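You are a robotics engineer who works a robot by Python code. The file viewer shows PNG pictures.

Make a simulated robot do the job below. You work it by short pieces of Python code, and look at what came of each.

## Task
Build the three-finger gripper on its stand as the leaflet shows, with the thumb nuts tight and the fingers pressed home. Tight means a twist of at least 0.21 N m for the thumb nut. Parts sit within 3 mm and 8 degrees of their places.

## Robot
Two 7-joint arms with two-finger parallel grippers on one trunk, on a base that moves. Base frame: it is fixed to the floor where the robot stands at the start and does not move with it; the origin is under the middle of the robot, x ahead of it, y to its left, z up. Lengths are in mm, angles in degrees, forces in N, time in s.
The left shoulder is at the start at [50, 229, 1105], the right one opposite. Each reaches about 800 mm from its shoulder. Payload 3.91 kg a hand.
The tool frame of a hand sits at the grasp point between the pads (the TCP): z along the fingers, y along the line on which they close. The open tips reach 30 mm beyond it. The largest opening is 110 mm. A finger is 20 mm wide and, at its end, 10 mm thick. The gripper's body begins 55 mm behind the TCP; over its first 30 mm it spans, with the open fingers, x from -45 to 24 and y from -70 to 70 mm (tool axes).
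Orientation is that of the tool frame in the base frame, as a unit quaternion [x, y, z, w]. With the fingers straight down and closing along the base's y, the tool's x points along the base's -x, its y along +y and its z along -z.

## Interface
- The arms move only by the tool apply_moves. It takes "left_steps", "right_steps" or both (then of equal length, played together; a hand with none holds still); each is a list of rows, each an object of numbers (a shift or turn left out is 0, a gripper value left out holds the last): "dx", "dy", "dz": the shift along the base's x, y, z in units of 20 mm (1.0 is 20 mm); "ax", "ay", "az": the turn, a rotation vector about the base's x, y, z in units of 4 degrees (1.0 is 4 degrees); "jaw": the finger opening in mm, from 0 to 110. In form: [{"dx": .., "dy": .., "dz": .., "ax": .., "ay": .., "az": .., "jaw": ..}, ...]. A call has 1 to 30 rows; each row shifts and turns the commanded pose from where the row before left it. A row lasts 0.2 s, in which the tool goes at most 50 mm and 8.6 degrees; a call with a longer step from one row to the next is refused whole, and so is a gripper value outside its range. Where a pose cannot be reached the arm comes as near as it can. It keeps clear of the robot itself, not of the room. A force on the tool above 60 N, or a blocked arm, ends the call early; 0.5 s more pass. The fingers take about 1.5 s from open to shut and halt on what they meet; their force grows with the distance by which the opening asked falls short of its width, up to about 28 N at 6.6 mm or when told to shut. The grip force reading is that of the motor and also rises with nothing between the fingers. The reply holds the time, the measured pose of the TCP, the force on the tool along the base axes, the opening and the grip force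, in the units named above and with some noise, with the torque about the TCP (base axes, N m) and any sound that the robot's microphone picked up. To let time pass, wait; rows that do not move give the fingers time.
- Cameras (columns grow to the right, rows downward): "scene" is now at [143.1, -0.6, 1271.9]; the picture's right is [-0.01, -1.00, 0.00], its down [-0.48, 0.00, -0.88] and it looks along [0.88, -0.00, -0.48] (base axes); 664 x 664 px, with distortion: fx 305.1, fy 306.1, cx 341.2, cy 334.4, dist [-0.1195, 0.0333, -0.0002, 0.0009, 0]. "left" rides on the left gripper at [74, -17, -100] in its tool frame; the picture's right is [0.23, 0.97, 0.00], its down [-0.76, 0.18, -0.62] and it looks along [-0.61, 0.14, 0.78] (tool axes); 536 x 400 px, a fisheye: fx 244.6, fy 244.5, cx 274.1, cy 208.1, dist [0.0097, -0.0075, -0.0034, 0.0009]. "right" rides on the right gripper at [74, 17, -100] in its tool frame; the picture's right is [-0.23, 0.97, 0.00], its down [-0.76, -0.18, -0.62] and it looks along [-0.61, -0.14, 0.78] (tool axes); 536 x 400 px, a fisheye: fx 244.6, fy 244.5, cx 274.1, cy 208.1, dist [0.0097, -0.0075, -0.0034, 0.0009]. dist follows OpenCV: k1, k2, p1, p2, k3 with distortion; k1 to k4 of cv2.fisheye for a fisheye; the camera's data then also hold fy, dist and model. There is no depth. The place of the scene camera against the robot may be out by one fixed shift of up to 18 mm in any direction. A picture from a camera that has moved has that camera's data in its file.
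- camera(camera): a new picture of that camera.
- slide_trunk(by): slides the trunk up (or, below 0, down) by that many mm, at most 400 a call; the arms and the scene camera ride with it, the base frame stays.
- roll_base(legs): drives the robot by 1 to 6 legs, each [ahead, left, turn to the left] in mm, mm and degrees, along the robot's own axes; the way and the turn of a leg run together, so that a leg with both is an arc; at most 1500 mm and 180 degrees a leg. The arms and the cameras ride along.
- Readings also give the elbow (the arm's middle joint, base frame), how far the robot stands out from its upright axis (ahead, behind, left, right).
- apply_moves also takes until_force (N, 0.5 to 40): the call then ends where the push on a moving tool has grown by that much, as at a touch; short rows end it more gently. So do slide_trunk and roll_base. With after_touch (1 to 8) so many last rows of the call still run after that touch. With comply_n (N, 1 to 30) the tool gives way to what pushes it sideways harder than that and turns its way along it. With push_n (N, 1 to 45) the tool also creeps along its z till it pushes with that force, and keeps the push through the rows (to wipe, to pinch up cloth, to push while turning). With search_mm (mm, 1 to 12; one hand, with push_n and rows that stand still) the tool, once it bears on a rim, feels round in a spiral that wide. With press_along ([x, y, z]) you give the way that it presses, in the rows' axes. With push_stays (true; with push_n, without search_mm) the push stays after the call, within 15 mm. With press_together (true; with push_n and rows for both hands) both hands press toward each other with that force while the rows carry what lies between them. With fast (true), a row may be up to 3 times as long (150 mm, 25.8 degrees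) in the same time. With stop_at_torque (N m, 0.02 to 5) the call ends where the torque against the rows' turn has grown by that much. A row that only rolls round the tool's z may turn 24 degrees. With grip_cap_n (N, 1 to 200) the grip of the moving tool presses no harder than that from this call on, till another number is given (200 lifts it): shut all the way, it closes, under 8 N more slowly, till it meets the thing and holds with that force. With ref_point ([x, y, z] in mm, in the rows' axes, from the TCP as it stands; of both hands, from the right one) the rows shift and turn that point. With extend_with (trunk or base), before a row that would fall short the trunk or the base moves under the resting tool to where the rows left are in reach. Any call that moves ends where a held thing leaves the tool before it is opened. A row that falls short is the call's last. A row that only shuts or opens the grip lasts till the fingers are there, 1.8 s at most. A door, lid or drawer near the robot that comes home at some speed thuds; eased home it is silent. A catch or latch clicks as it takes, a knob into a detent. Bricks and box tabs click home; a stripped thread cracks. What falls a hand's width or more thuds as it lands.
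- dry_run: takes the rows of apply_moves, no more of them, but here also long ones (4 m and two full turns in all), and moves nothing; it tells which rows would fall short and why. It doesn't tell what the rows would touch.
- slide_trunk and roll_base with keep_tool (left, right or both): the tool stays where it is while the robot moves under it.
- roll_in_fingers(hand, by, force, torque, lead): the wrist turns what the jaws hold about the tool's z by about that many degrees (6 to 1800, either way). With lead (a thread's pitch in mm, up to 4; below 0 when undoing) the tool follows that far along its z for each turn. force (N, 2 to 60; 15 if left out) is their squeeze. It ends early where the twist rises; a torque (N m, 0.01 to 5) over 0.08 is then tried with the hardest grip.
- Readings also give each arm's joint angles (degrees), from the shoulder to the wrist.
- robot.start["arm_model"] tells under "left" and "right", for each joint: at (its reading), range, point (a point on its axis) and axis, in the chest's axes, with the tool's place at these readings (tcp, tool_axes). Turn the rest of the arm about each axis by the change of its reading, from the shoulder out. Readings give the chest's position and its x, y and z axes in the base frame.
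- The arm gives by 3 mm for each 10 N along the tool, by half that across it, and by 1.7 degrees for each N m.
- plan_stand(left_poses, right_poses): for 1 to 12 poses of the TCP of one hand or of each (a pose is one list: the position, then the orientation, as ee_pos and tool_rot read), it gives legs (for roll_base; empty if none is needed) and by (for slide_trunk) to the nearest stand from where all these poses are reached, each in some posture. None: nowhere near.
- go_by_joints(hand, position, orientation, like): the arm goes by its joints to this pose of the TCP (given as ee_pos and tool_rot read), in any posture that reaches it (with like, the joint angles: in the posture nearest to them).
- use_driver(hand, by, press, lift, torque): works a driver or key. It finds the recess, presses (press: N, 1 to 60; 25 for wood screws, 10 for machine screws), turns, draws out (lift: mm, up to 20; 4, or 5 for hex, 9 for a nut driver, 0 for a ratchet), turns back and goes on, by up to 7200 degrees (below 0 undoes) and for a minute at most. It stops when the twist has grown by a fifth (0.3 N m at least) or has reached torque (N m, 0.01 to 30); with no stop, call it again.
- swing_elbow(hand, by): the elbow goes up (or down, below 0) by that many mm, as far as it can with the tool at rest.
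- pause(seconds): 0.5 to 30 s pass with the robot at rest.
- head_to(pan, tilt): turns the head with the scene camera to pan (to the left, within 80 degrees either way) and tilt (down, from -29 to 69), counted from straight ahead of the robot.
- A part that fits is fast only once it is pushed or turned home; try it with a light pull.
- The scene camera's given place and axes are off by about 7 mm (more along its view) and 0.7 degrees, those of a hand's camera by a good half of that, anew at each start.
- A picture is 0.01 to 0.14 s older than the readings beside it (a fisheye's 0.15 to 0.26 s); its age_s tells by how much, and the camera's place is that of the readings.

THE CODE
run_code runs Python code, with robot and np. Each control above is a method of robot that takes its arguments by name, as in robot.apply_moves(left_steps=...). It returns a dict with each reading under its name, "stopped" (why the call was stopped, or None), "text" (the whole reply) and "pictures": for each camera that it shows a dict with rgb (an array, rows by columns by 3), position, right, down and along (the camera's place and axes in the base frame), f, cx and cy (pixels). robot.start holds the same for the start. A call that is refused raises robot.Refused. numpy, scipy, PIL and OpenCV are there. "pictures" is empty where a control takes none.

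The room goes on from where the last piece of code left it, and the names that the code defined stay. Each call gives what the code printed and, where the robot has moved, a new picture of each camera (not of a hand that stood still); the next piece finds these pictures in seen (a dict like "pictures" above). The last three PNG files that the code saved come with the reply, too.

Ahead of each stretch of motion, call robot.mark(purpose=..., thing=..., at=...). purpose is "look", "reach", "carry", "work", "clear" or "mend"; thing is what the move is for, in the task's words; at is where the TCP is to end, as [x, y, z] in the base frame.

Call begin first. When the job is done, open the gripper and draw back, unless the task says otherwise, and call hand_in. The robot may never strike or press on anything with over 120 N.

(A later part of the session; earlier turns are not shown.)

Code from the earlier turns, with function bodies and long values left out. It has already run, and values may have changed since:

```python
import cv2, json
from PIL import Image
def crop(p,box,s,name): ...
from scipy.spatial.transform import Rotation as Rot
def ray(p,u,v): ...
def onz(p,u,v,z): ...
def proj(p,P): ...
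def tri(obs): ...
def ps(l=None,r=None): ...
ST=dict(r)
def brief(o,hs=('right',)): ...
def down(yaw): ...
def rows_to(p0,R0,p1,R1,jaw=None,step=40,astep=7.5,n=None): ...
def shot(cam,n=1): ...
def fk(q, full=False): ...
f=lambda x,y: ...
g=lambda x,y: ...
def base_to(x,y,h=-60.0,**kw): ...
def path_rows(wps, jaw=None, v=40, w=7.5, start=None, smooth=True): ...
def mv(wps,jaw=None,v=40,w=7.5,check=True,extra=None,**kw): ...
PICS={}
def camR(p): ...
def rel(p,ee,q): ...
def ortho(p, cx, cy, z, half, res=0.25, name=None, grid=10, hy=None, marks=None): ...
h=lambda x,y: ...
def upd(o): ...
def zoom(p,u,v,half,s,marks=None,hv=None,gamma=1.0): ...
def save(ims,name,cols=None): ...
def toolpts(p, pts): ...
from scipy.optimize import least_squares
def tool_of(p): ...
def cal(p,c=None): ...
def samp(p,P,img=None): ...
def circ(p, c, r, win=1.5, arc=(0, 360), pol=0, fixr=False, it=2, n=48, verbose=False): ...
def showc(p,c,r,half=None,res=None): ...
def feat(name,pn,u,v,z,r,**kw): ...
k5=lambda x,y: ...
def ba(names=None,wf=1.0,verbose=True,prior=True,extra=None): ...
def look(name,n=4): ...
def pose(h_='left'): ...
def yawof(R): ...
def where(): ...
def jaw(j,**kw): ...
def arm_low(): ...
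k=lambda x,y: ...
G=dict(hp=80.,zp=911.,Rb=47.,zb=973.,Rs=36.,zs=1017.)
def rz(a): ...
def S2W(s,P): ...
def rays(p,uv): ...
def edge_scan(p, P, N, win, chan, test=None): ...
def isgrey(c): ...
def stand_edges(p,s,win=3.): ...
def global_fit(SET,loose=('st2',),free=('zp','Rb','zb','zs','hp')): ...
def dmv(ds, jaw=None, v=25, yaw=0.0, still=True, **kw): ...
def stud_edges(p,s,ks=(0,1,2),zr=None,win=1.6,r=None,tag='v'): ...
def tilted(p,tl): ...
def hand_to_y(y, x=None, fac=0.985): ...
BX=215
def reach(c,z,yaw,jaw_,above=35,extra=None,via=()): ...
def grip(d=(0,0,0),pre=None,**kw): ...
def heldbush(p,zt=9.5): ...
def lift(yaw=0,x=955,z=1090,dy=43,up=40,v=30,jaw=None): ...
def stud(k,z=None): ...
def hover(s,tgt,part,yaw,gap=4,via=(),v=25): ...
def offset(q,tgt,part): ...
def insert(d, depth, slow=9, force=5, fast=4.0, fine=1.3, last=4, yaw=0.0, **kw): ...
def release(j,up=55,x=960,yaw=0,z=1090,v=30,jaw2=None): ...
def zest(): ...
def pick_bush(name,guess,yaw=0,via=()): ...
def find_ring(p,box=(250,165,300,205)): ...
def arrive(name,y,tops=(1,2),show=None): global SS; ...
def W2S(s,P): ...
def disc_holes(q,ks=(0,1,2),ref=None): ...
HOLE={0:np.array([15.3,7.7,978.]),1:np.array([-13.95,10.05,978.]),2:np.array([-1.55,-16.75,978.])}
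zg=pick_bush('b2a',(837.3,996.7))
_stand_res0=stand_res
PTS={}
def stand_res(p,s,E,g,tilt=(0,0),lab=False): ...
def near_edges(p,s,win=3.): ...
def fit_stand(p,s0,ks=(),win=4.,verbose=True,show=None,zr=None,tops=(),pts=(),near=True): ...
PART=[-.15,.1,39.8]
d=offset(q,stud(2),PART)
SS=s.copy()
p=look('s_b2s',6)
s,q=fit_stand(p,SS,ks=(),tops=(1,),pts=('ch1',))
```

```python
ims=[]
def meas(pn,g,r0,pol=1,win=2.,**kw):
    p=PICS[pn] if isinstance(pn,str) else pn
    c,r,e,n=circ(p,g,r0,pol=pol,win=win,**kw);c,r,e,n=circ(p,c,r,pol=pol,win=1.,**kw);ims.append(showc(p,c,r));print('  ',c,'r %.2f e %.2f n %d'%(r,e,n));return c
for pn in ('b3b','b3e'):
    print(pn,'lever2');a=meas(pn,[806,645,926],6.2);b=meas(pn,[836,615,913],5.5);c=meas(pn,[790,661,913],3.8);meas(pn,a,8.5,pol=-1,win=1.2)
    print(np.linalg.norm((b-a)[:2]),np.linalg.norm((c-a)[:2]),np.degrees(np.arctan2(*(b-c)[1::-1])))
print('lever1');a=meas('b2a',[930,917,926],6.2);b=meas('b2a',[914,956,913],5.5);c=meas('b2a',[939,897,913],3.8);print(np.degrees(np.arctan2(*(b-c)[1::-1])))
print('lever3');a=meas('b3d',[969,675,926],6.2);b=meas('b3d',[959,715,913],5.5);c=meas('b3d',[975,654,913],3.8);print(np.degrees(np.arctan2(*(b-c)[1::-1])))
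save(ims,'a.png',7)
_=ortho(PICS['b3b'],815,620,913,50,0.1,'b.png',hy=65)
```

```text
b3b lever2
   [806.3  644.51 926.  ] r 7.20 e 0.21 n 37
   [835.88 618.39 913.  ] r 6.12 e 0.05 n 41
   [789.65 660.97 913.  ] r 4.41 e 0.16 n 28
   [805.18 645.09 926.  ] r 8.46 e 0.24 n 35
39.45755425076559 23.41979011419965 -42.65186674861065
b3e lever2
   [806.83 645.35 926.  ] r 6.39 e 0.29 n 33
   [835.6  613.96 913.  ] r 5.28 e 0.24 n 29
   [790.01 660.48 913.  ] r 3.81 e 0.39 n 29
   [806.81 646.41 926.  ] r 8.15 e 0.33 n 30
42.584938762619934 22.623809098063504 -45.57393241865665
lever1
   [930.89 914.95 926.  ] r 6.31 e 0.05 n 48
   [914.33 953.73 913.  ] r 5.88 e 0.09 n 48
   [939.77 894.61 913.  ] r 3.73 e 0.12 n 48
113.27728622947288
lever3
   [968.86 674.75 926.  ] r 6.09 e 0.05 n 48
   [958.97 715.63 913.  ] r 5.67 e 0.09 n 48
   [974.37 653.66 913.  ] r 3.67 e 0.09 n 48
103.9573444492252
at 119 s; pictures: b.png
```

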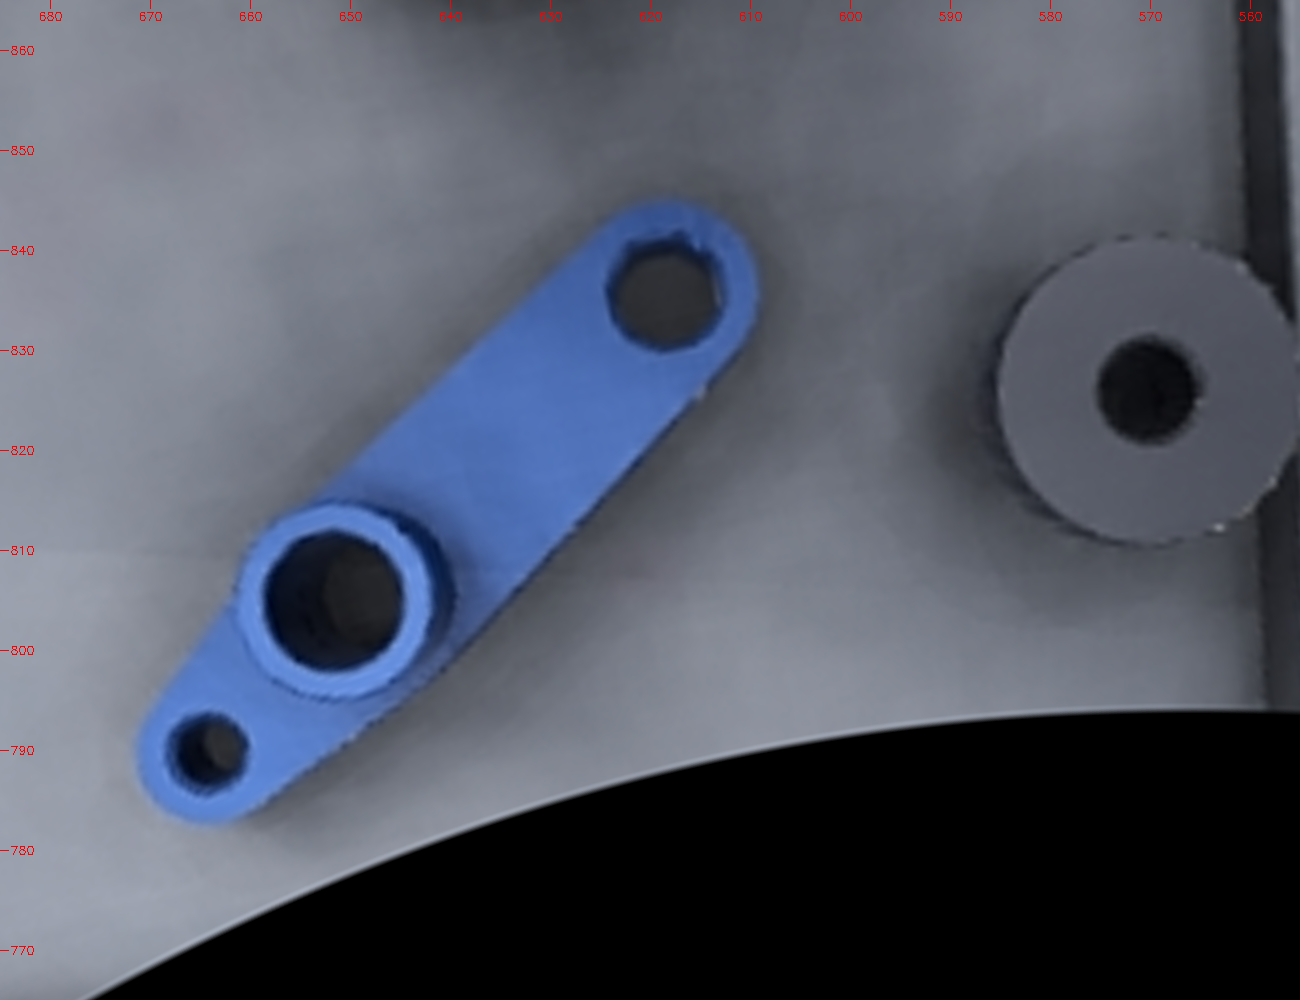

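```python
robot.mark(purpose='clear',thing='bushing',at=[930,0,1090])
release(28,up=45,x=920,yaw=-15,jaw2=34)
p=look('s_b2r',6);Image.fromarray(zoom(p,274,130,90,5)).save('b.png')
robot.mark(purpose='reach',thing='lever',at=[805.3,648.6,945])
hand_to_y(715)
reach([805.3,648.6],945.5,-45.1,34)
p=look('l2g',6)
def lever_in(p,zt,guess=(0,0),ang=0,show=None,far=True):
    # zt: tool z of the hub's top; returns hub centre and pin hole in tool axes
    global ims
    t,Rt=(p['t'],p['Rt']);ims=[];g=np.array([guess[0],guess[1],zt])
    a=meas(p,t+Rt@g,6.25,win=2.5)
    at=Rt.T@(a-t);b=meas(p,t+Rt@(at+rz(ang)@[22.1,0,0]+[0,0,13]),3.8,win=2.);bt=Rt.T@(b-t)
    print('  hub',at,'pin hole',bt,'len %.2f angle %.2f'%(np.linalg.norm((bt-at)[:2]),np.degrees(np.arctan2(*(bt-at)[1::-1]))))
    if show: save(ims+[zoom(p,274,160,50,6,hv=70)],show)
    return at,bt
at,bt=lever_in(p,zest()-926,show='a.png')
```

```text
t 120.8 stopped None base [225.7, -43.5, -59.7]
 left pos [931.0, 1.7, 1091.3] z-axis [ 0.  0. -1.] yaw -14.9 F [0.8, 0.3, -0.7] T [0.02, -0.02, 0.02] open 33.8 grip 0.1
  joints [63.1, 97.7, -66.2, 82.3, -86.3, 87.5, -150.0] elbow [704.1, 199.2, 1292.7]
  > left joints allow a turn about the tool's z of: [20.0, -320.0]
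  arm centre line to leaflet top edge 130 shoulder [ 446.76   28.01 1275.9 ] elbow [ 705.47  199.1  1293.66] wrist [ 931.7     1.34 1282.48]
t 124.5 stopped None base [212.5, 657.6, -59.4]
 left pos [917.8, 705.9, 1091.1] z-axis [-0. -0. -1.] yaw -14.6 F [-0.5, 0.3, -0.2] T [-0.03, 0.03, 0.02] open 33.8 grip 0.0
  joints [63.1, 97.6, -66.2, 82.2, -86.3, 87.5, -149.8] elbow [690.7, 905.1, 1292.5]
t 126.6 stopped None base [212.5, 657.1, -59.4]
 left pos [806.2, 646.5, 944.7] z-axis [ 0.  0. -1.] yaw -45.2 F [-0.2, 0.0, -0.5] T [-0.01, 0.0, -0.02] open 33.8 grip 0.1
  joints [50.6, 94.3, -79.5, 104.0, -94.7, 61.5, -154.5] elbow [701.1, 884.3, 1279.8]
  > left joints allow a turn about the tool's z of: [10.0, -320.0]
   [806.54 648.43 926.62] r 6.38 e 0.13 n 48
   [790.83 664.18 913.62] r 3.49 e 0.10 n 47
  hub [ 0.15  1.39 19.33] pin hole [22.4   1.33 32.33] len 22.25 angle -0.16
at 127 s; pictures: scene, right, left, b.png, a.png
```

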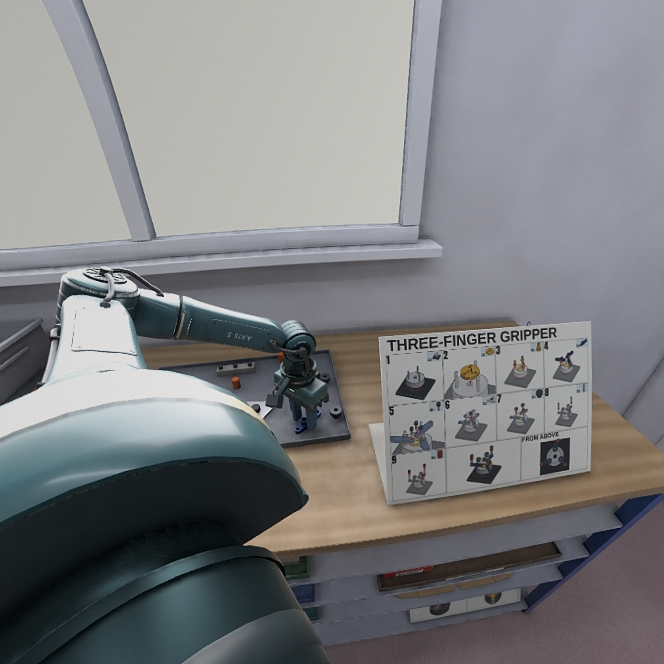

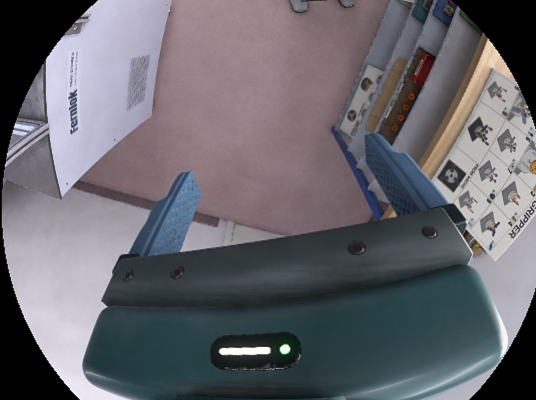

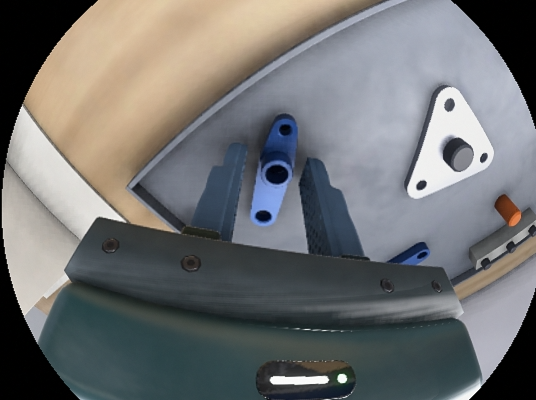

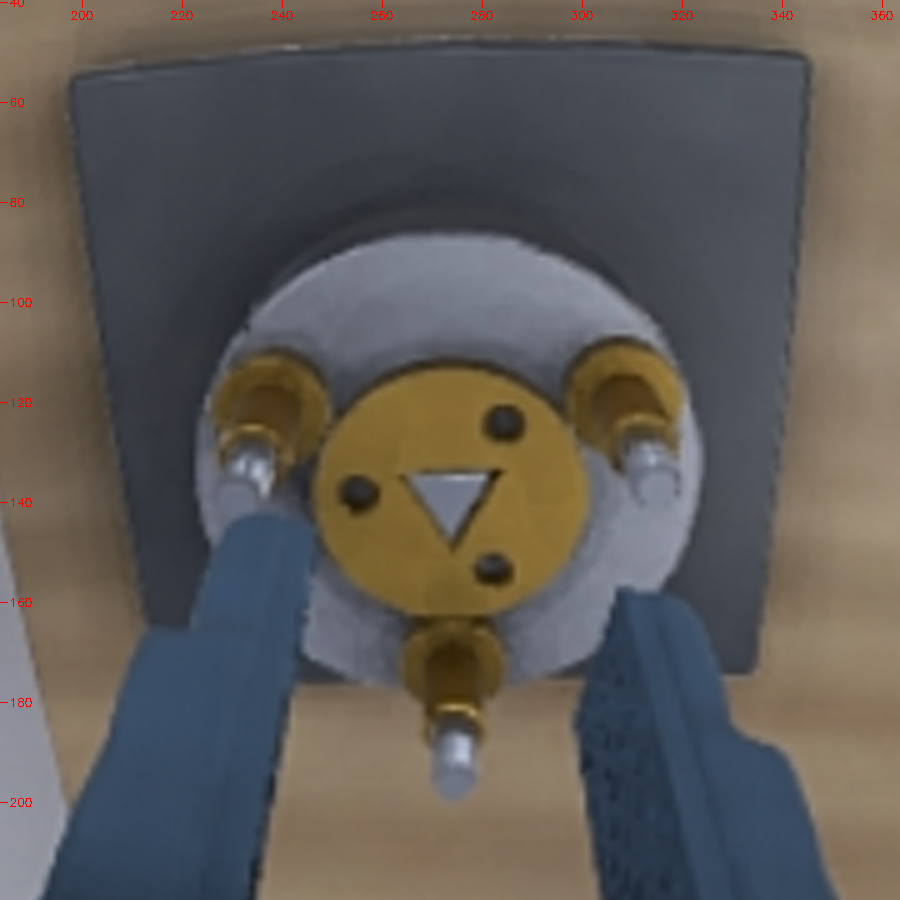

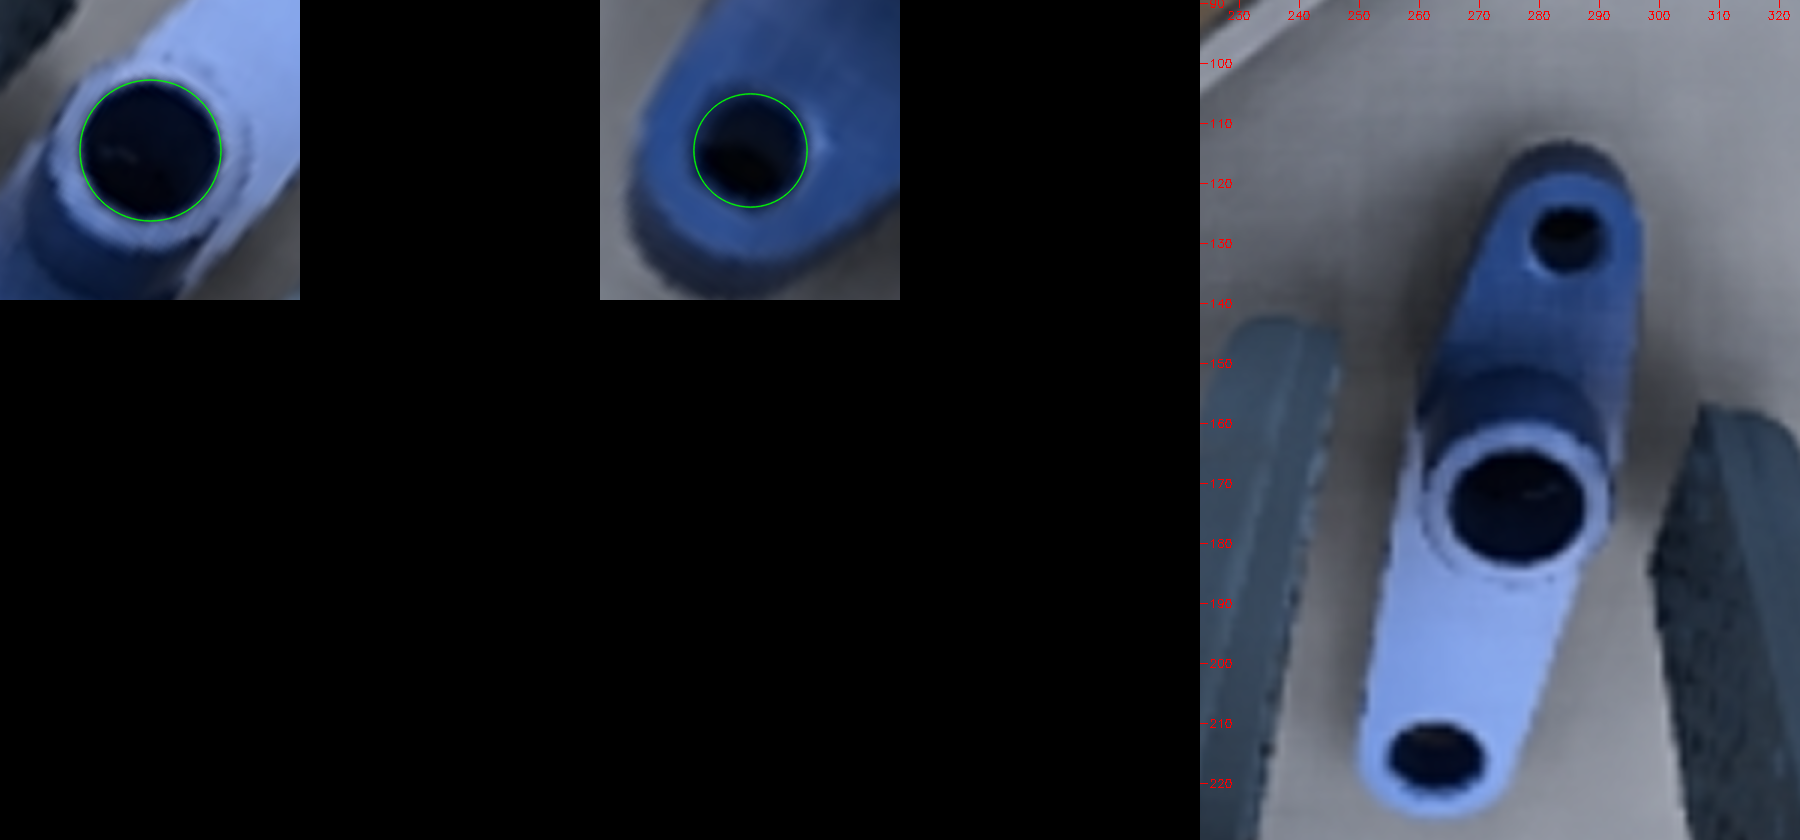

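```python
def lever_in(p,zt,guess=(0,0),ang=0,show=None):
    global ims
    t,Rt=(p['t'],p['Rt']);ims=[];g=np.array([guess[0],guess[1],zt])
    a=meas(p,t+Rt@g,6.25,win=2.5)
    at=Rt.T@(a-t);b=meas(p,t+Rt@(at+rz(ang)@[22.1,0,0]+[0,0,13]),3.7,win=2.);bt=Rt.T@(b-t)
    u=(bt-at)*[1,1,0];u/=np.linalg.norm(u)
    c=meas(p,t+Rt@(at-42.2*u+[0,0,13]),5.7,win=2.5);ct=Rt.T@(c-t)
    an=np.degrees(np.arctan2(*(bt-ct)[1::-1]));L=np.linalg.norm((bt-ct)[:2])
    print('  hub',at,'pin hole',bt,'finger hole',ct,'len %.2f angle %.2f'%(L,an),'hub from holes',bt+(ct-bt)*22.05/64.2)
    if show: save([np.vstack(ims),zoom(p,274,165,50,6,hv=75)],show)
    return at,bt,ct,an
z1=zest()
lever_in(p,z1-926)
grip(p['Rt']@[at[0],at[1],0]*[1,1,0],pre=28);zg=(z1+zest())/2;print(zg)
lever_in(look('l2h',6),zg-926)
robot.mark(purpose='carry',thing='lever',at=[985,0,1019])
o=lift(x=960,yaw=-20,dy=0,up=35)
at,bt,ct,an=lever_in(look('l2i',6),zg-926,show='a.png')
```

```text
[806.54 648.43 926.62] r 6.38 e 0.13 n 48
   [790.83 664.18 913.62] r 3.49 e 0.10 n 47
   [837.05 618.43 913.63] r 5.43 e 0.13 n 47
  hub [ 0.15  1.39 19.33] pin hole [22.4   1.33 32.33] finger hole [-42.63   1.82  32.33] len 65.04 angle -0.43 hub from holes [ 0.06  1.49 32.33]
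t 127.4 stopped None base [212.5, 657.1, -59.4]
 left pos [807.8, 647.9, 944.8] z-axis [ 0.  0. -1.] yaw -45.2 F [0.1, 1.3, 1.6] T [0.0, 0.02, 0.03] open 16.7 grip 27.7
  joints [50.7, 94.4, -79.4, 103.8, -94.4, 61.5, -154.9] elbow [699.6, 886.3, 1280.4]
  > left joints allow a turn about the tool's z of: [10.0, -320.0]
945.4289513074089
   [806.39 647.51 926.84] r 6.41 e 0.10 n 48
   [790.97 663.53 913.89] r 3.61 e 0.12 n 48
   [837.3  617.36 913.75] r 5.47 e 0.16 n 42
  hub [ 0.05  0.31 19.43] pin hole [22.26  0.68 32.43] finger hole [-43.15   0.9   32.43] len 65.41 angle -0.19 hub from holes [-0.21  0.75 32.43]
t 129.6 stopped None base [212.5, 657.1, -59.4]
 left pos [959.2, 657.8, 1090.2] z-axis [-0. -0. -1.] yaw -20.3 F [-0.4, -0.1, -0.8] T [0.02, 0.03, 0.01] open 16.6 grip 27.7
  joints [64.3, 83.9, -59.3, 67.0, -94.3, 93.6, -158.5] elbow [722.2, 842.7, 1262.8]
  > left joints allow a turn about the tool's z of: [10.0, -330.0]
   [ 958.39  657.84 1071.24] r 6.33 e 0.11 n 48
   [ 936.4   663.04 1058.24] r 3.89 e 0.10 n 45
   [ 999.75  648.04 1058.23] r 5.75 e 0.22 n 46
  hub [ 0.02  0.2  19.43] pin hole [22.44 -2.5  32.43] finger hole [-42.18   5.34  32.43] len 65.10 angle -6.91 hub from holes [ 0.25  0.19 32.43]
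Traceback (most recent call last):
  File "code51", line 19, in <module>
    at,bt,ct,an=lever_in(look('l2i',6),zg-926,show='a.png')
                ~~~~~~~~^^^^^^^^^^^^^^^^^^^^^^^^^^^^^^^^^^^
  File "code51", line 11, in lever_in
    if show: save([np.vstack(ims),zoom(p,274,165,50,6,hv=75)],show)
                   ~~~~~~~~~^^^^^
ValueError: all the input array dimensions except for the concatenation axis must match exactly, but along dimension 1, the array at index 0 has size 300 and the array at index 1 has size 299
at 130 s; pictures: scene, left
```

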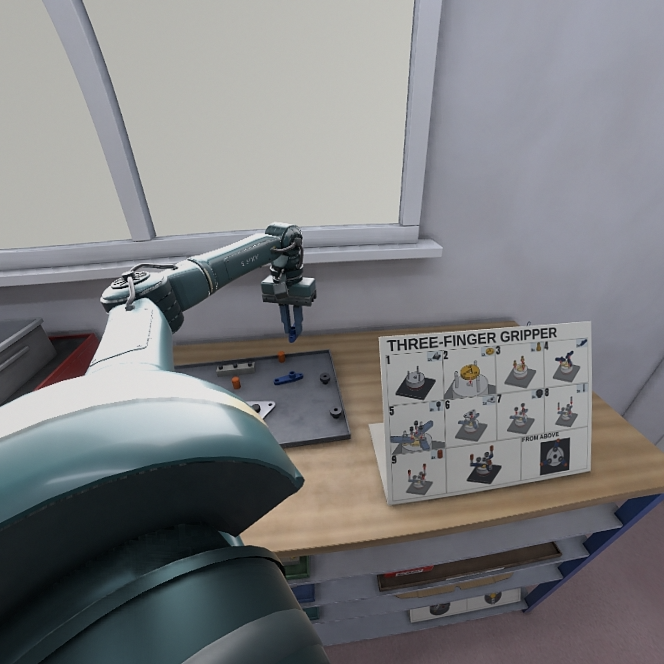

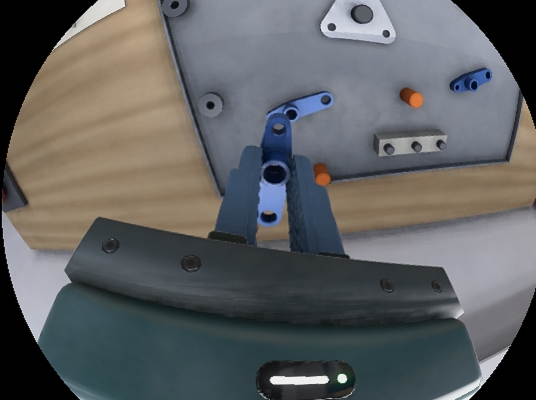

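```python
def showc(p,c,r,half=None,res=None):
    half=half or r*1.5+4
    return cv2.resize(ortho(p,c[0],c[1],c[2],half,res or half/150,grid=0,marks=[(c[0],c[1],r)]),(300,300))
def hand_to_y(y,x=None,fac=0.99):
    assert arm_low()>95
    t,R=pose();bx,by,bh=ST['robot x, y, heading']
    return base_to(BX if x is None else x,by+(y-t[1])*fac)
def arrive(name,y):
    hand_to_y(y)
    assert ST['left_opening']>3
    return look(name,5)
SS=np.array([949.4,.1,0,.2])
p=arrive('s_l2',30)
at,bt,ct,an=lever_in(p,zg-926,ang=-7,show='a.png')
s,q=fit_stand(p,SS,win=6,pts=('ch1','ch2'))
```

```text
arm centre line to leaflet top edge 102 shoulder [ 433.53  728.73 1275.28] elbow [ 722.76  841.48 1262.71] wrist [ 959.45  656.86 1280.42]
t 133.2 stopped None base [217.8, 26.5, -59.5]
 left pos [966.0, 30.9, 1091.1] z-axis [-0. -0. -1.] yaw -19.9 F [1.1, -0.1, -1.0] T [-0.03, 0.02, -0.01] open 16.6 grip 28.4
  joints [64.3, 83.9, -59.3, 67.1, -94.3, 93.6, -158.5] elbow [730.3, 215.0, 1262.7]
   [ 967.26   31.57 1070.2 ] r 5.88 e 0.22 n 45
   [ 945.17   36.47 1057.18] r 3.92 e 0.11 n 48
   [1008.23   21.92 1057.22] r 5.58 e 0.15 n 35
  hub [ 0.04  0.39 19.43] pin hole [22.5  -2.51 32.43] finger hole [-41.74   5.33  32.43] len 64.72 angle -6.96 hub from holes [ 0.43  0.18 32.43]
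  stand [949.91   2.    -0.16   0.23] sd [0.45 0.39 0.28 0.1 ] tilt [ 0.14 -0.05] {'p0': (25, 0.8), 'p1': (50, 0.5), 'p2': (50, 0.4), 'p3': (46, 0.6), 'rim': (61, 0.7), 'ch1': (2, 0.9), 'ch2': (2, 1.8)}
at 133 s; pictures: scene, right, left, a.png
```

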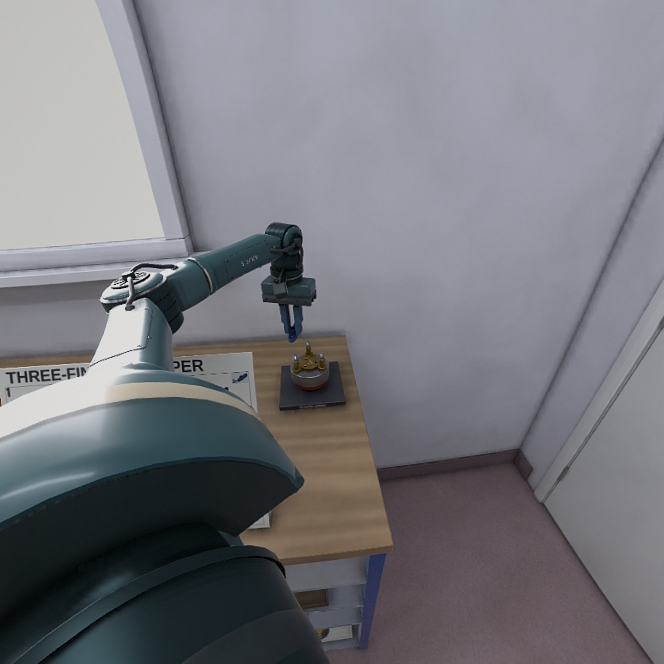

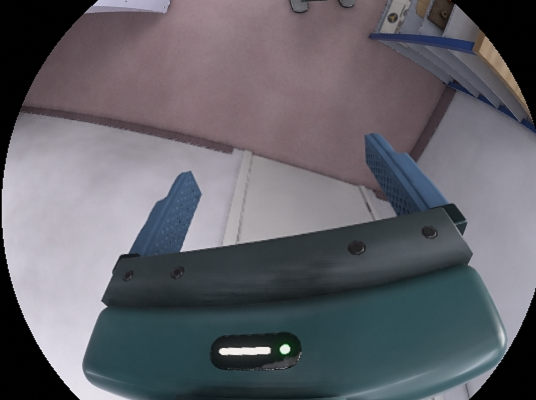

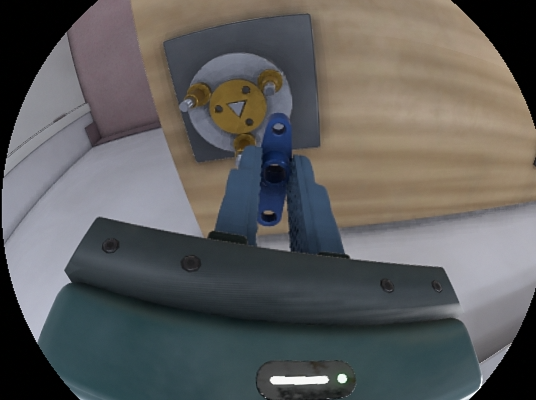

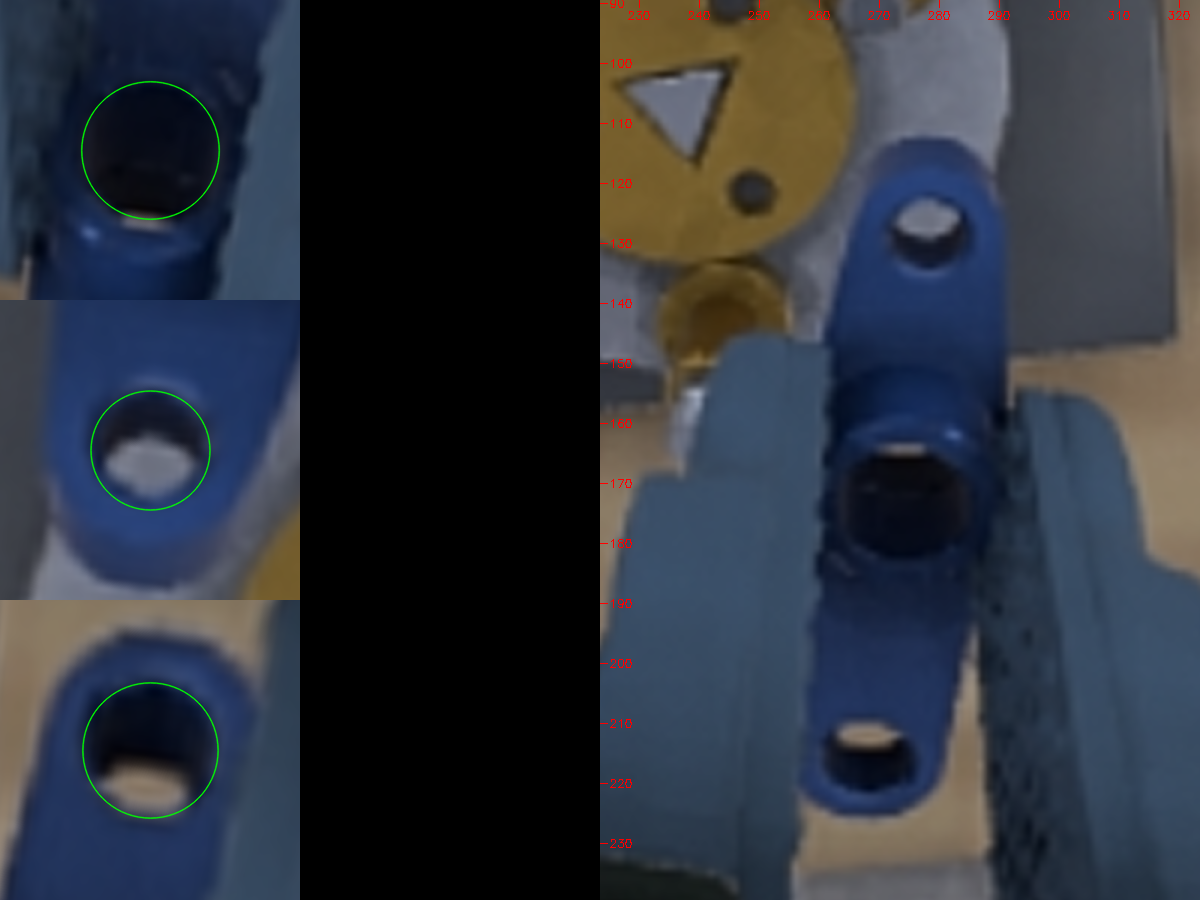

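```python
def levang(k):
    v=stud(k)-HOLE[k];return np.degrees(np.arctan2(v[1],v[0]))
print([ (levang(k),np.linalg.norm((stud(k)-HOLE[k])[:2])) for k in range(3)])
PART=[.5,.25,40.2]
hover(SS,stud(0),PART,levang(0)+.2+an)
p=look('s_l2h',8);s,q=fit_stand(p,SS,win=6,tops=(1,2),pts=('ch1','ch2'),show='a.png');d=offset(q,stud(0),PART)
at,bt,ct,an=lever_in(p,zg-926,ang=-7,show='b.png')
dyaw=levang(0)+s[3]-(yawof(q['Rt'])-an);print('dyaw',dyaw)
```

```text
[(np.float64(-20.40422845905544), np.float64(22.085742007005333)), (np.float64(100.85186959202687), np.float64(21.511601935271585)), (np.float64(-138.74871690182147), np.float64(21.880090562791718))]
t 134.5 stopped None base [217.8, 26.1, -59.5]
 left pos [985.4, -0.6, 1062.9] z-axis [ 0.   -0.01 -1.  ] yaw -27.3 F [0.4, -0.4, -0.2] T [0.0, -0.03, 0.01] open 16.6 grip 28.2
  joints [65.2, 75.6, -59.4, 57.7, -98.6, 92.0, -167.7] elbow [742.9, 173.5, 1244.7]
  > left joints allow a turn about the tool's z of: [0.0, -340.0]
  stand [950.39   0.63  -0.89   0.31] sd [0.31 0.36 0.24 0.11] tilt [0.1  0.02] {'p0': (28, 0.8), 'p1': (45, 0.4), 'p2': (21, 0.3), 'p3': (50, 0.4), 'rim': (94, 0.8), 'ch1': (2, 2.7), 'ch2': (2, 2.6)}
  offset to target [ 1.23  1.94 -5.08] tool yaw rel -27.51 lean [ 0.21 -0.06]
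   [ 985.69   -1.23 1043.41] r 5.87 e 0.14 n 43
   [ 964.51    6.25 1030.31] r 3.82 e 0.09 n 48
   [1025.35  -16.26 1030.61] r 5.34 e 0.11 n 34
  hub [ 0.02  0.57 19.43] pin hole [22.35 -2.44 32.43] finger hole [-42.05   5.35  32.43] len 64.87 angle -6.90 hub from holes [ 0.23  0.23 32.43]
dyaw 0.20747522639982563
at 135 s; pictures: scene, left, a.png, b.png
```

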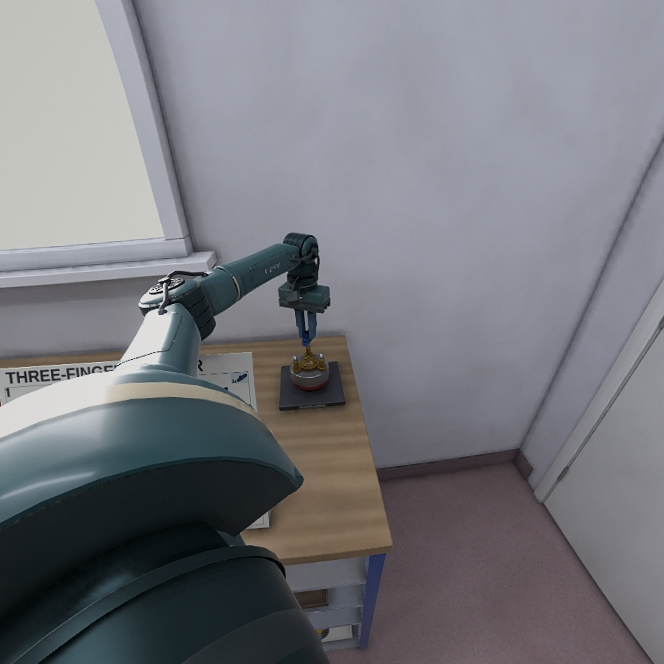

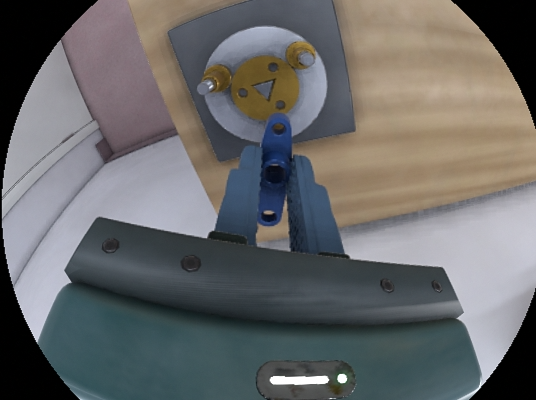

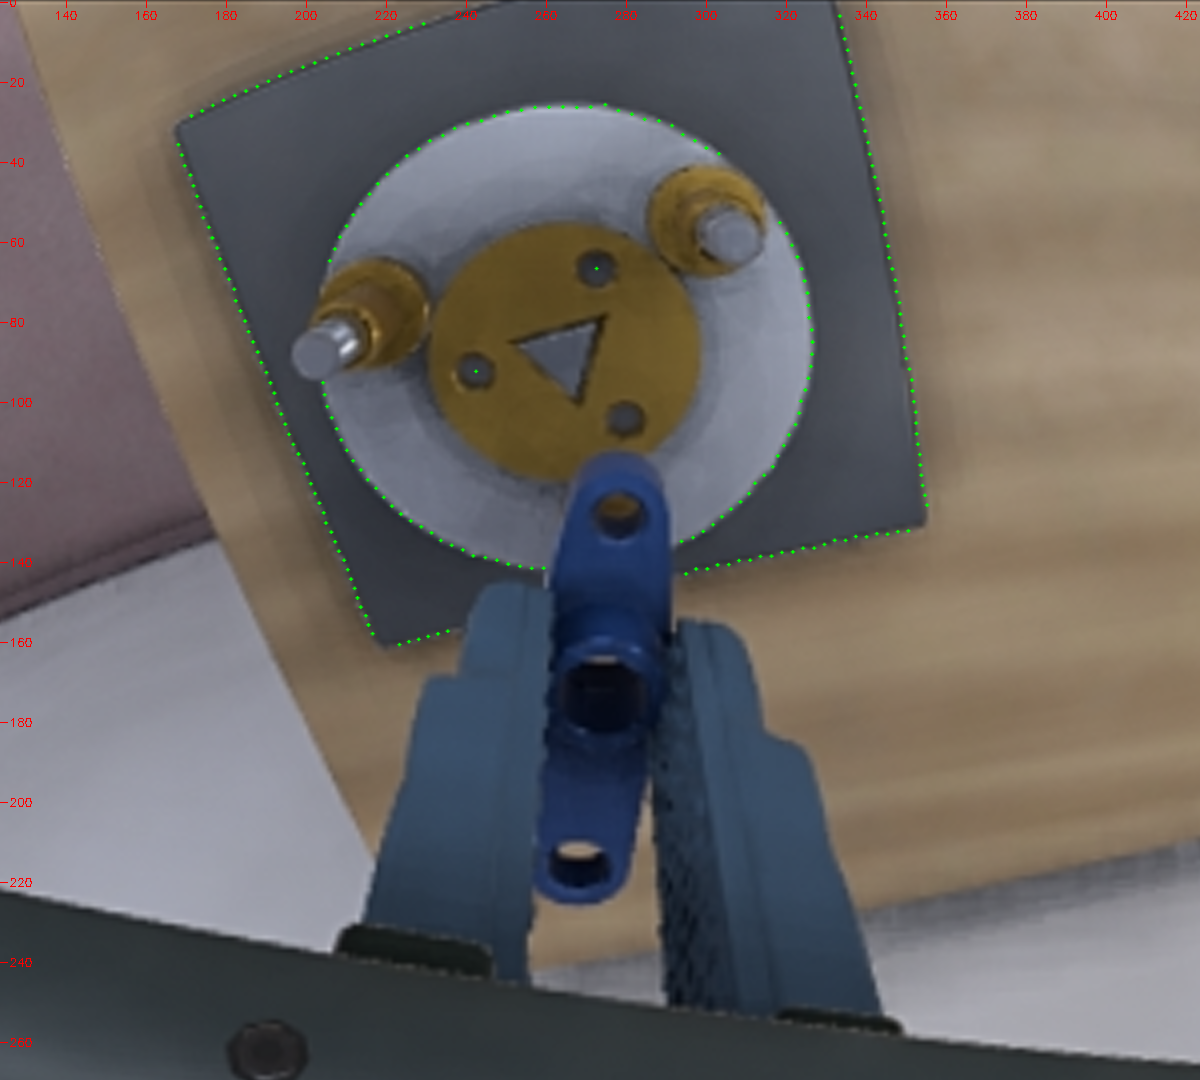

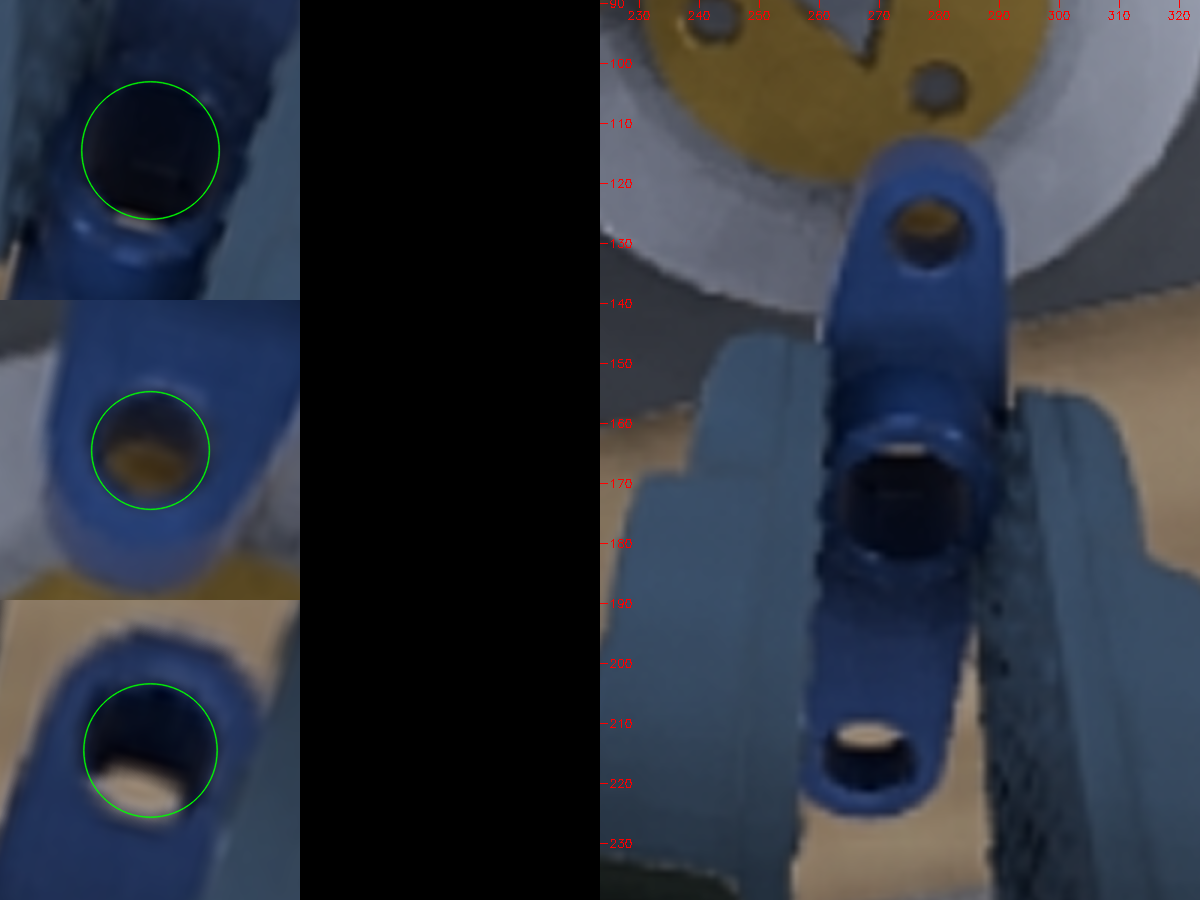

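```python
def ik(P,R,q0,elbz=None,chest=None):
    C=np.array(ST['chest axes']).T;c=np.array(ST['chest position']) if chest is None else np.array(chest)
    def f(q):
        p,Rt,pts=fk(q,True);r=list(C@p+c-P)+list(200*Rot.from_matrix(C@Rt@R.as_matrix().T).as_rotvec())
        if elbz is not None: r.append((C@pts[3]+c)[2]-elbz)
        return np.array(r+list(1e-3*(q-q0)))
    o=least_squares(f,q0);return o.x,C@fk(o.x,True)[2][3]+c
t,R=pose();q0=np.array(ST['left_joint angles'])
for dz in (0,-45):
    for ez in (1230,1245,1270,1290): print(dz,ez,*ik(t+[0,0,dz],R,q0,ez))
sc=shot('scene',4)
Image.fromarray(zoom(sc,200,320,110,4.5)).save('a.png')
print('leaflet top right from scene',onz(sc,253,352,1162),onz(sc,253,352,1155))
```

```text
0 1230 [  55.79   73.59  -44.62   57.71 -104.34   95.02 -168.2 ] [ 739.89  172.15 1230.  ]
0 1245 [  65.36   75.57  -59.81   57.71  -98.39   91.77 -167.54] [ 741.05  175.1  1245.  ]
0 1270 [  86.85   76.94  -90.46   57.71  -88.73   86.35 -167.21] [ 742.26  176.1  1270.  ]
0 1290 [ 104.53   75.97 -115.51   57.71  -80.91   82.   -167.6 ] [ 742.59  173.46 1290.  ]
-45 1230 [  57.75   74.04  -57.59   56.09  -97.67   85.99 -168.1 ] [ 739.87  172.22 1230.  ]
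-45 1245 [  68.79   75.35  -74.35   56.09  -91.64   82.71 -167.84] [ 741.74  172.27 1245.  ]
-45 1270 [  90.1    75.36 -105.27   56.08  -81.39   77.19 -168.18] [ 744.09  168.36 1270.  ]
-45 1290 [ 104.95   73.33 -128.17   56.08  -72.6    72.68 -169.25] [ 745.25  161.33 1290.  ]
leaflet top right from scene [ 729.25   73.29 1162.  ] [ 739.17   75.51 1155.  ]
at 135 s; pictures: a.png
```

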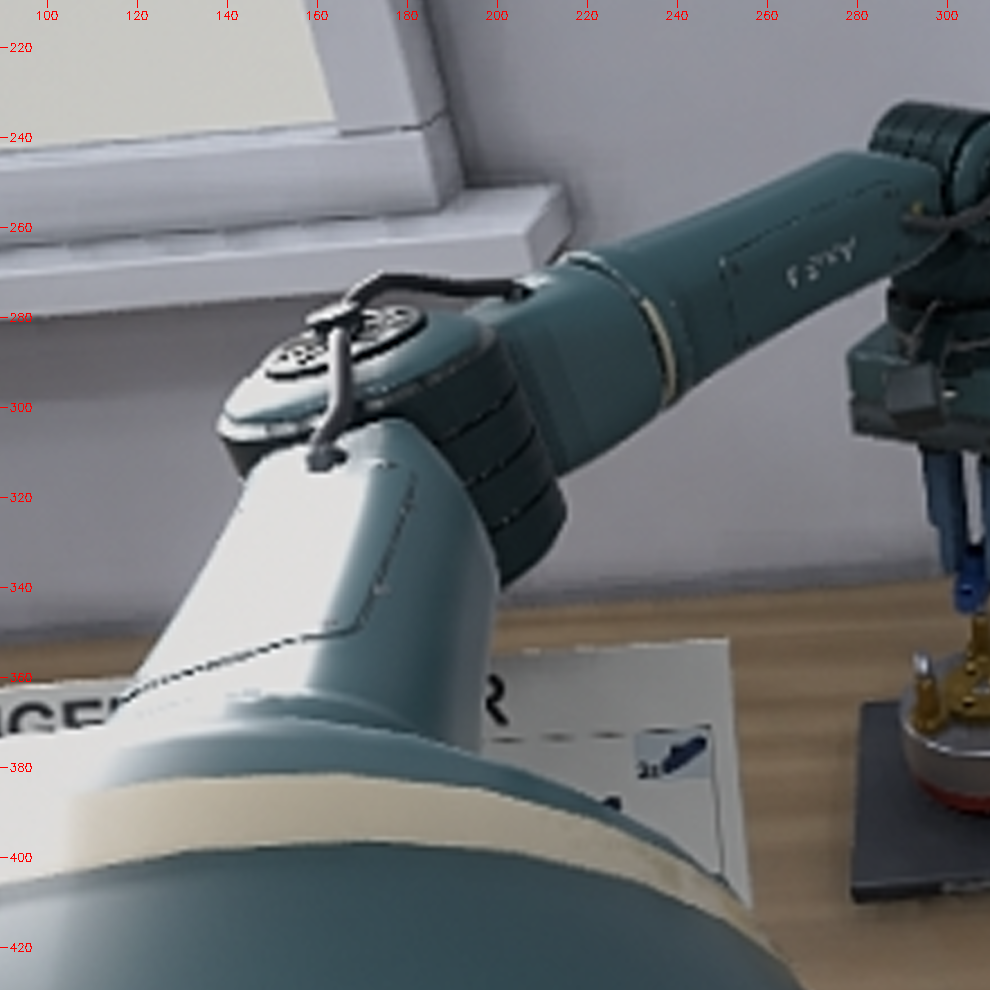

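```python
o=upd(robot.swing_elbow(hand='left',by=35));brief(o,('left',))
o=upd(robot.pause(seconds=.5))
p=look('s_l2h2',8);s,q=fit_stand(p,SS,win=5,tops=(1,2),pts=('ch0','ch1','ch2'));d=offset(q,stud(0),PART)
at,bt,ct,an=lever_in(p,zg-926,ang=-7)
disc_holes(q,ref=HOLE)
dyaw=levang(0)+s[3]-(yawof(q['Rt'])-an);print('dyaw',dyaw)
assert np.hypot(*d[:2])<4 and abs(dyaw)<2 and ST['left_elbow'][2]>1265
def insert(d,depth,slow=((0,9),),force=5,fast=4.,fine=1.3,last=4,yaw=0.,over=4.5,**kw):
    rows=[dict(dx=float(d[0]/20),dy=float(d[1]/20),dz=-.02,az=float(yaw/4)),dict(dz=-.04)];done=1.2
    while done<depth+over:
        nxt=min([a for a,b in slow if a>done]+[depth-last])
        st=fine*1.3 if any(a<=done<b for a,b in slow) else (fine if done>=depth-last else min(fast,max(nxt-done+.01,fine)))
        rows.append(dict(dz=float(-st/20)));done+=st
    assert len(rows)<=30,len(rows)
    z0=zest()
    o=upd(robot.apply_moves(left_steps=rows,until_force=force,**kw));brief(o,('left',))
    print('  went down %.1f of %.1f expected'%(z0-zest(),depth));return o
o=insert(d,-d[2]+1018.4-978.5,slow=((-d[2]+15,-d[2]+22),),yaw=dyaw)
```

```text
t 136.3 stopped None base [217.7, 26.1, -59.5]
 left pos [985.1, -1.7, 1063.1] z-axis [ 0.  0. -1.] yaw -27.2 F [0.2, 0.3, -1.7] T [0.03, 0.0, 0.0] open 16.6 grip 28.2
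  joints [85.4, 76.9, -89.7, 57.6, -88.6, 85.8, -167.3] elbow [740.5, 175.9, 1274.7]
  stand [949.77   0.51   0.33   0.3 ] sd [0.32 0.26 0.24 0.11] tilt [-0. -0.] {'p0': (28, 0.5), 'p1': (45, 0.4), 'p2': (21, 0.3), 'p3': (50, 0.4), 'rim': (94, 0.7), 'ch0': (2, 1.3), 'ch1': (2, 2.1), 'ch2': (2, 2.2)}
  offset to target [ 0.92  1.89 -6.8 ] tool yaw rel -27.48 lean [ 0.24 -0.06]
   [ 985.16   -1.71 1046.3 ] r 5.69 e 0.23 n 47
   [ 964.15    6.4  1033.2 ] r 3.80 e 0.09 n 47
   [1024.85  -16.01 1033.47] r 5.46 e 0.10 n 34
  hub [-0.11 -0.05 19.43] pin hole [22.34 -2.45 32.43] finger hole [-41.9    5.35  32.43] len 64.71 angle -6.92 hub from holes [ 0.27  0.23 32.43]
   hole 0 [ 15.47   7.78 978.  ] vs [0.17 0.08 0.  ] 3.82 0.12 48
   hole 1 [-14.3  10.  978. ] vs [-0.35 -0.05  0.  ] 3.69 0.13 46
   hole 2 [ -1.62 -16.42 978.  ] vs [-0.07  0.33  0.  ] 3.81 0.1 44
dyaw 0.15669710121325764
t 141.6 stopped stopped in row 21 (left hand): the force on the tool changed by as much as was asked; the commanded pose now lies on the row's line, as far along as the tool got base [217.8, 26.1, -59.5]
 left pos [985.9, 1.2, 1021.1] z-axis [ 0. -0. -1.] yaw -27.3 F [0.1, -2.3, -1.9] T [-0.05, 0.04, 0.01] open 16.6 grip 28.0
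  joints [78.9, 75.7, -90.7, 55.5, -85.6, 78.7, -168.7] elbow [742.7, 166.8, 1266.9]
  > left joints allow a turn about the tool's z of: [0.0, -340.0]
  > stopped in row 21 (left hand): the force on the tool changed by as much as was asked; the commanded pose now lies on the row's line, as far along as the tool got
  went down 45.8 of 46.7 expected
at 142 s; pictures: scene, left
```

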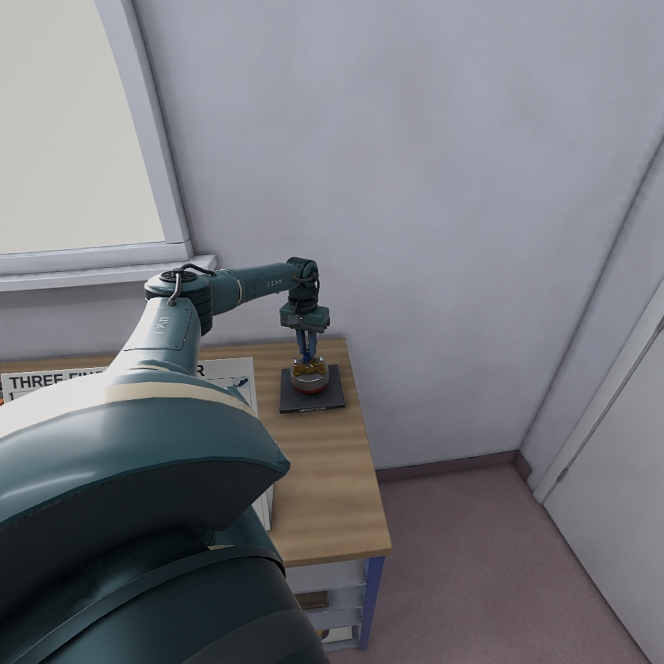

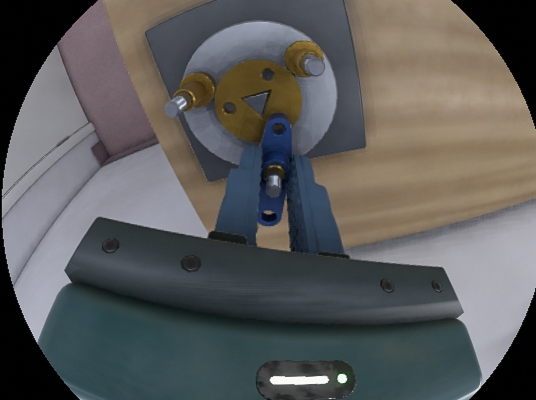

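```python
p=look('s_l2s',8);s,q=fit_stand(p,SS,win=4,tops=(1,2),pts=('ch1','ch2'));d=offset(q,stud(0,978.5),PART)
at,bt,ct,an=lever_in(p,zg-926,ang=-7,show='b.png')
for nm,v in (('pin',bt),('finger',ct)): print(nm,W2S(s,q['t']+q['Rt']@v))
print(HOLE[0])
```

```text
stand [948.27   0.35  -0.38   0.32] sd [0.19 0.17 0.14 0.09] tilt [-0.01  0.07] {'p0': (22, 0.7), 'p1': (43, 0.3), 'p2': (15, 0.4), 'p3': (43, 0.5), 'rim': (87, 1.0), 's2': (2, 1.1), 'ch1': (2, 0.5), 'ch2': (2, 2.7)}
  offset to target [-0.18 -0.74 -1.15] tool yaw rel -27.48 lean [ 0.15 -0.2 ]
   [ 985.14    0.6  1000.13] r 5.13 e 0.09 n 35
   [963.96   8.74 987.02] r 3.79 e 0.09 n 45
   [1024.51  -13.48  987.34] r 5.47 e 0.12 n 34
  hub [-0.39 -0.18 19.43] pin hole [22.23 -2.58 32.43] finger hole [-41.78   5.29  32.43] len 64.50 angle -7.01 hub from holes [ 0.25  0.12 32.43]
pin [[ 15.58   8.28 987.34]]
finger [[ 76.   -14.27 987.59]]
[ 15.3   7.7 978. ]
at 142 s; pictures: b.png
```

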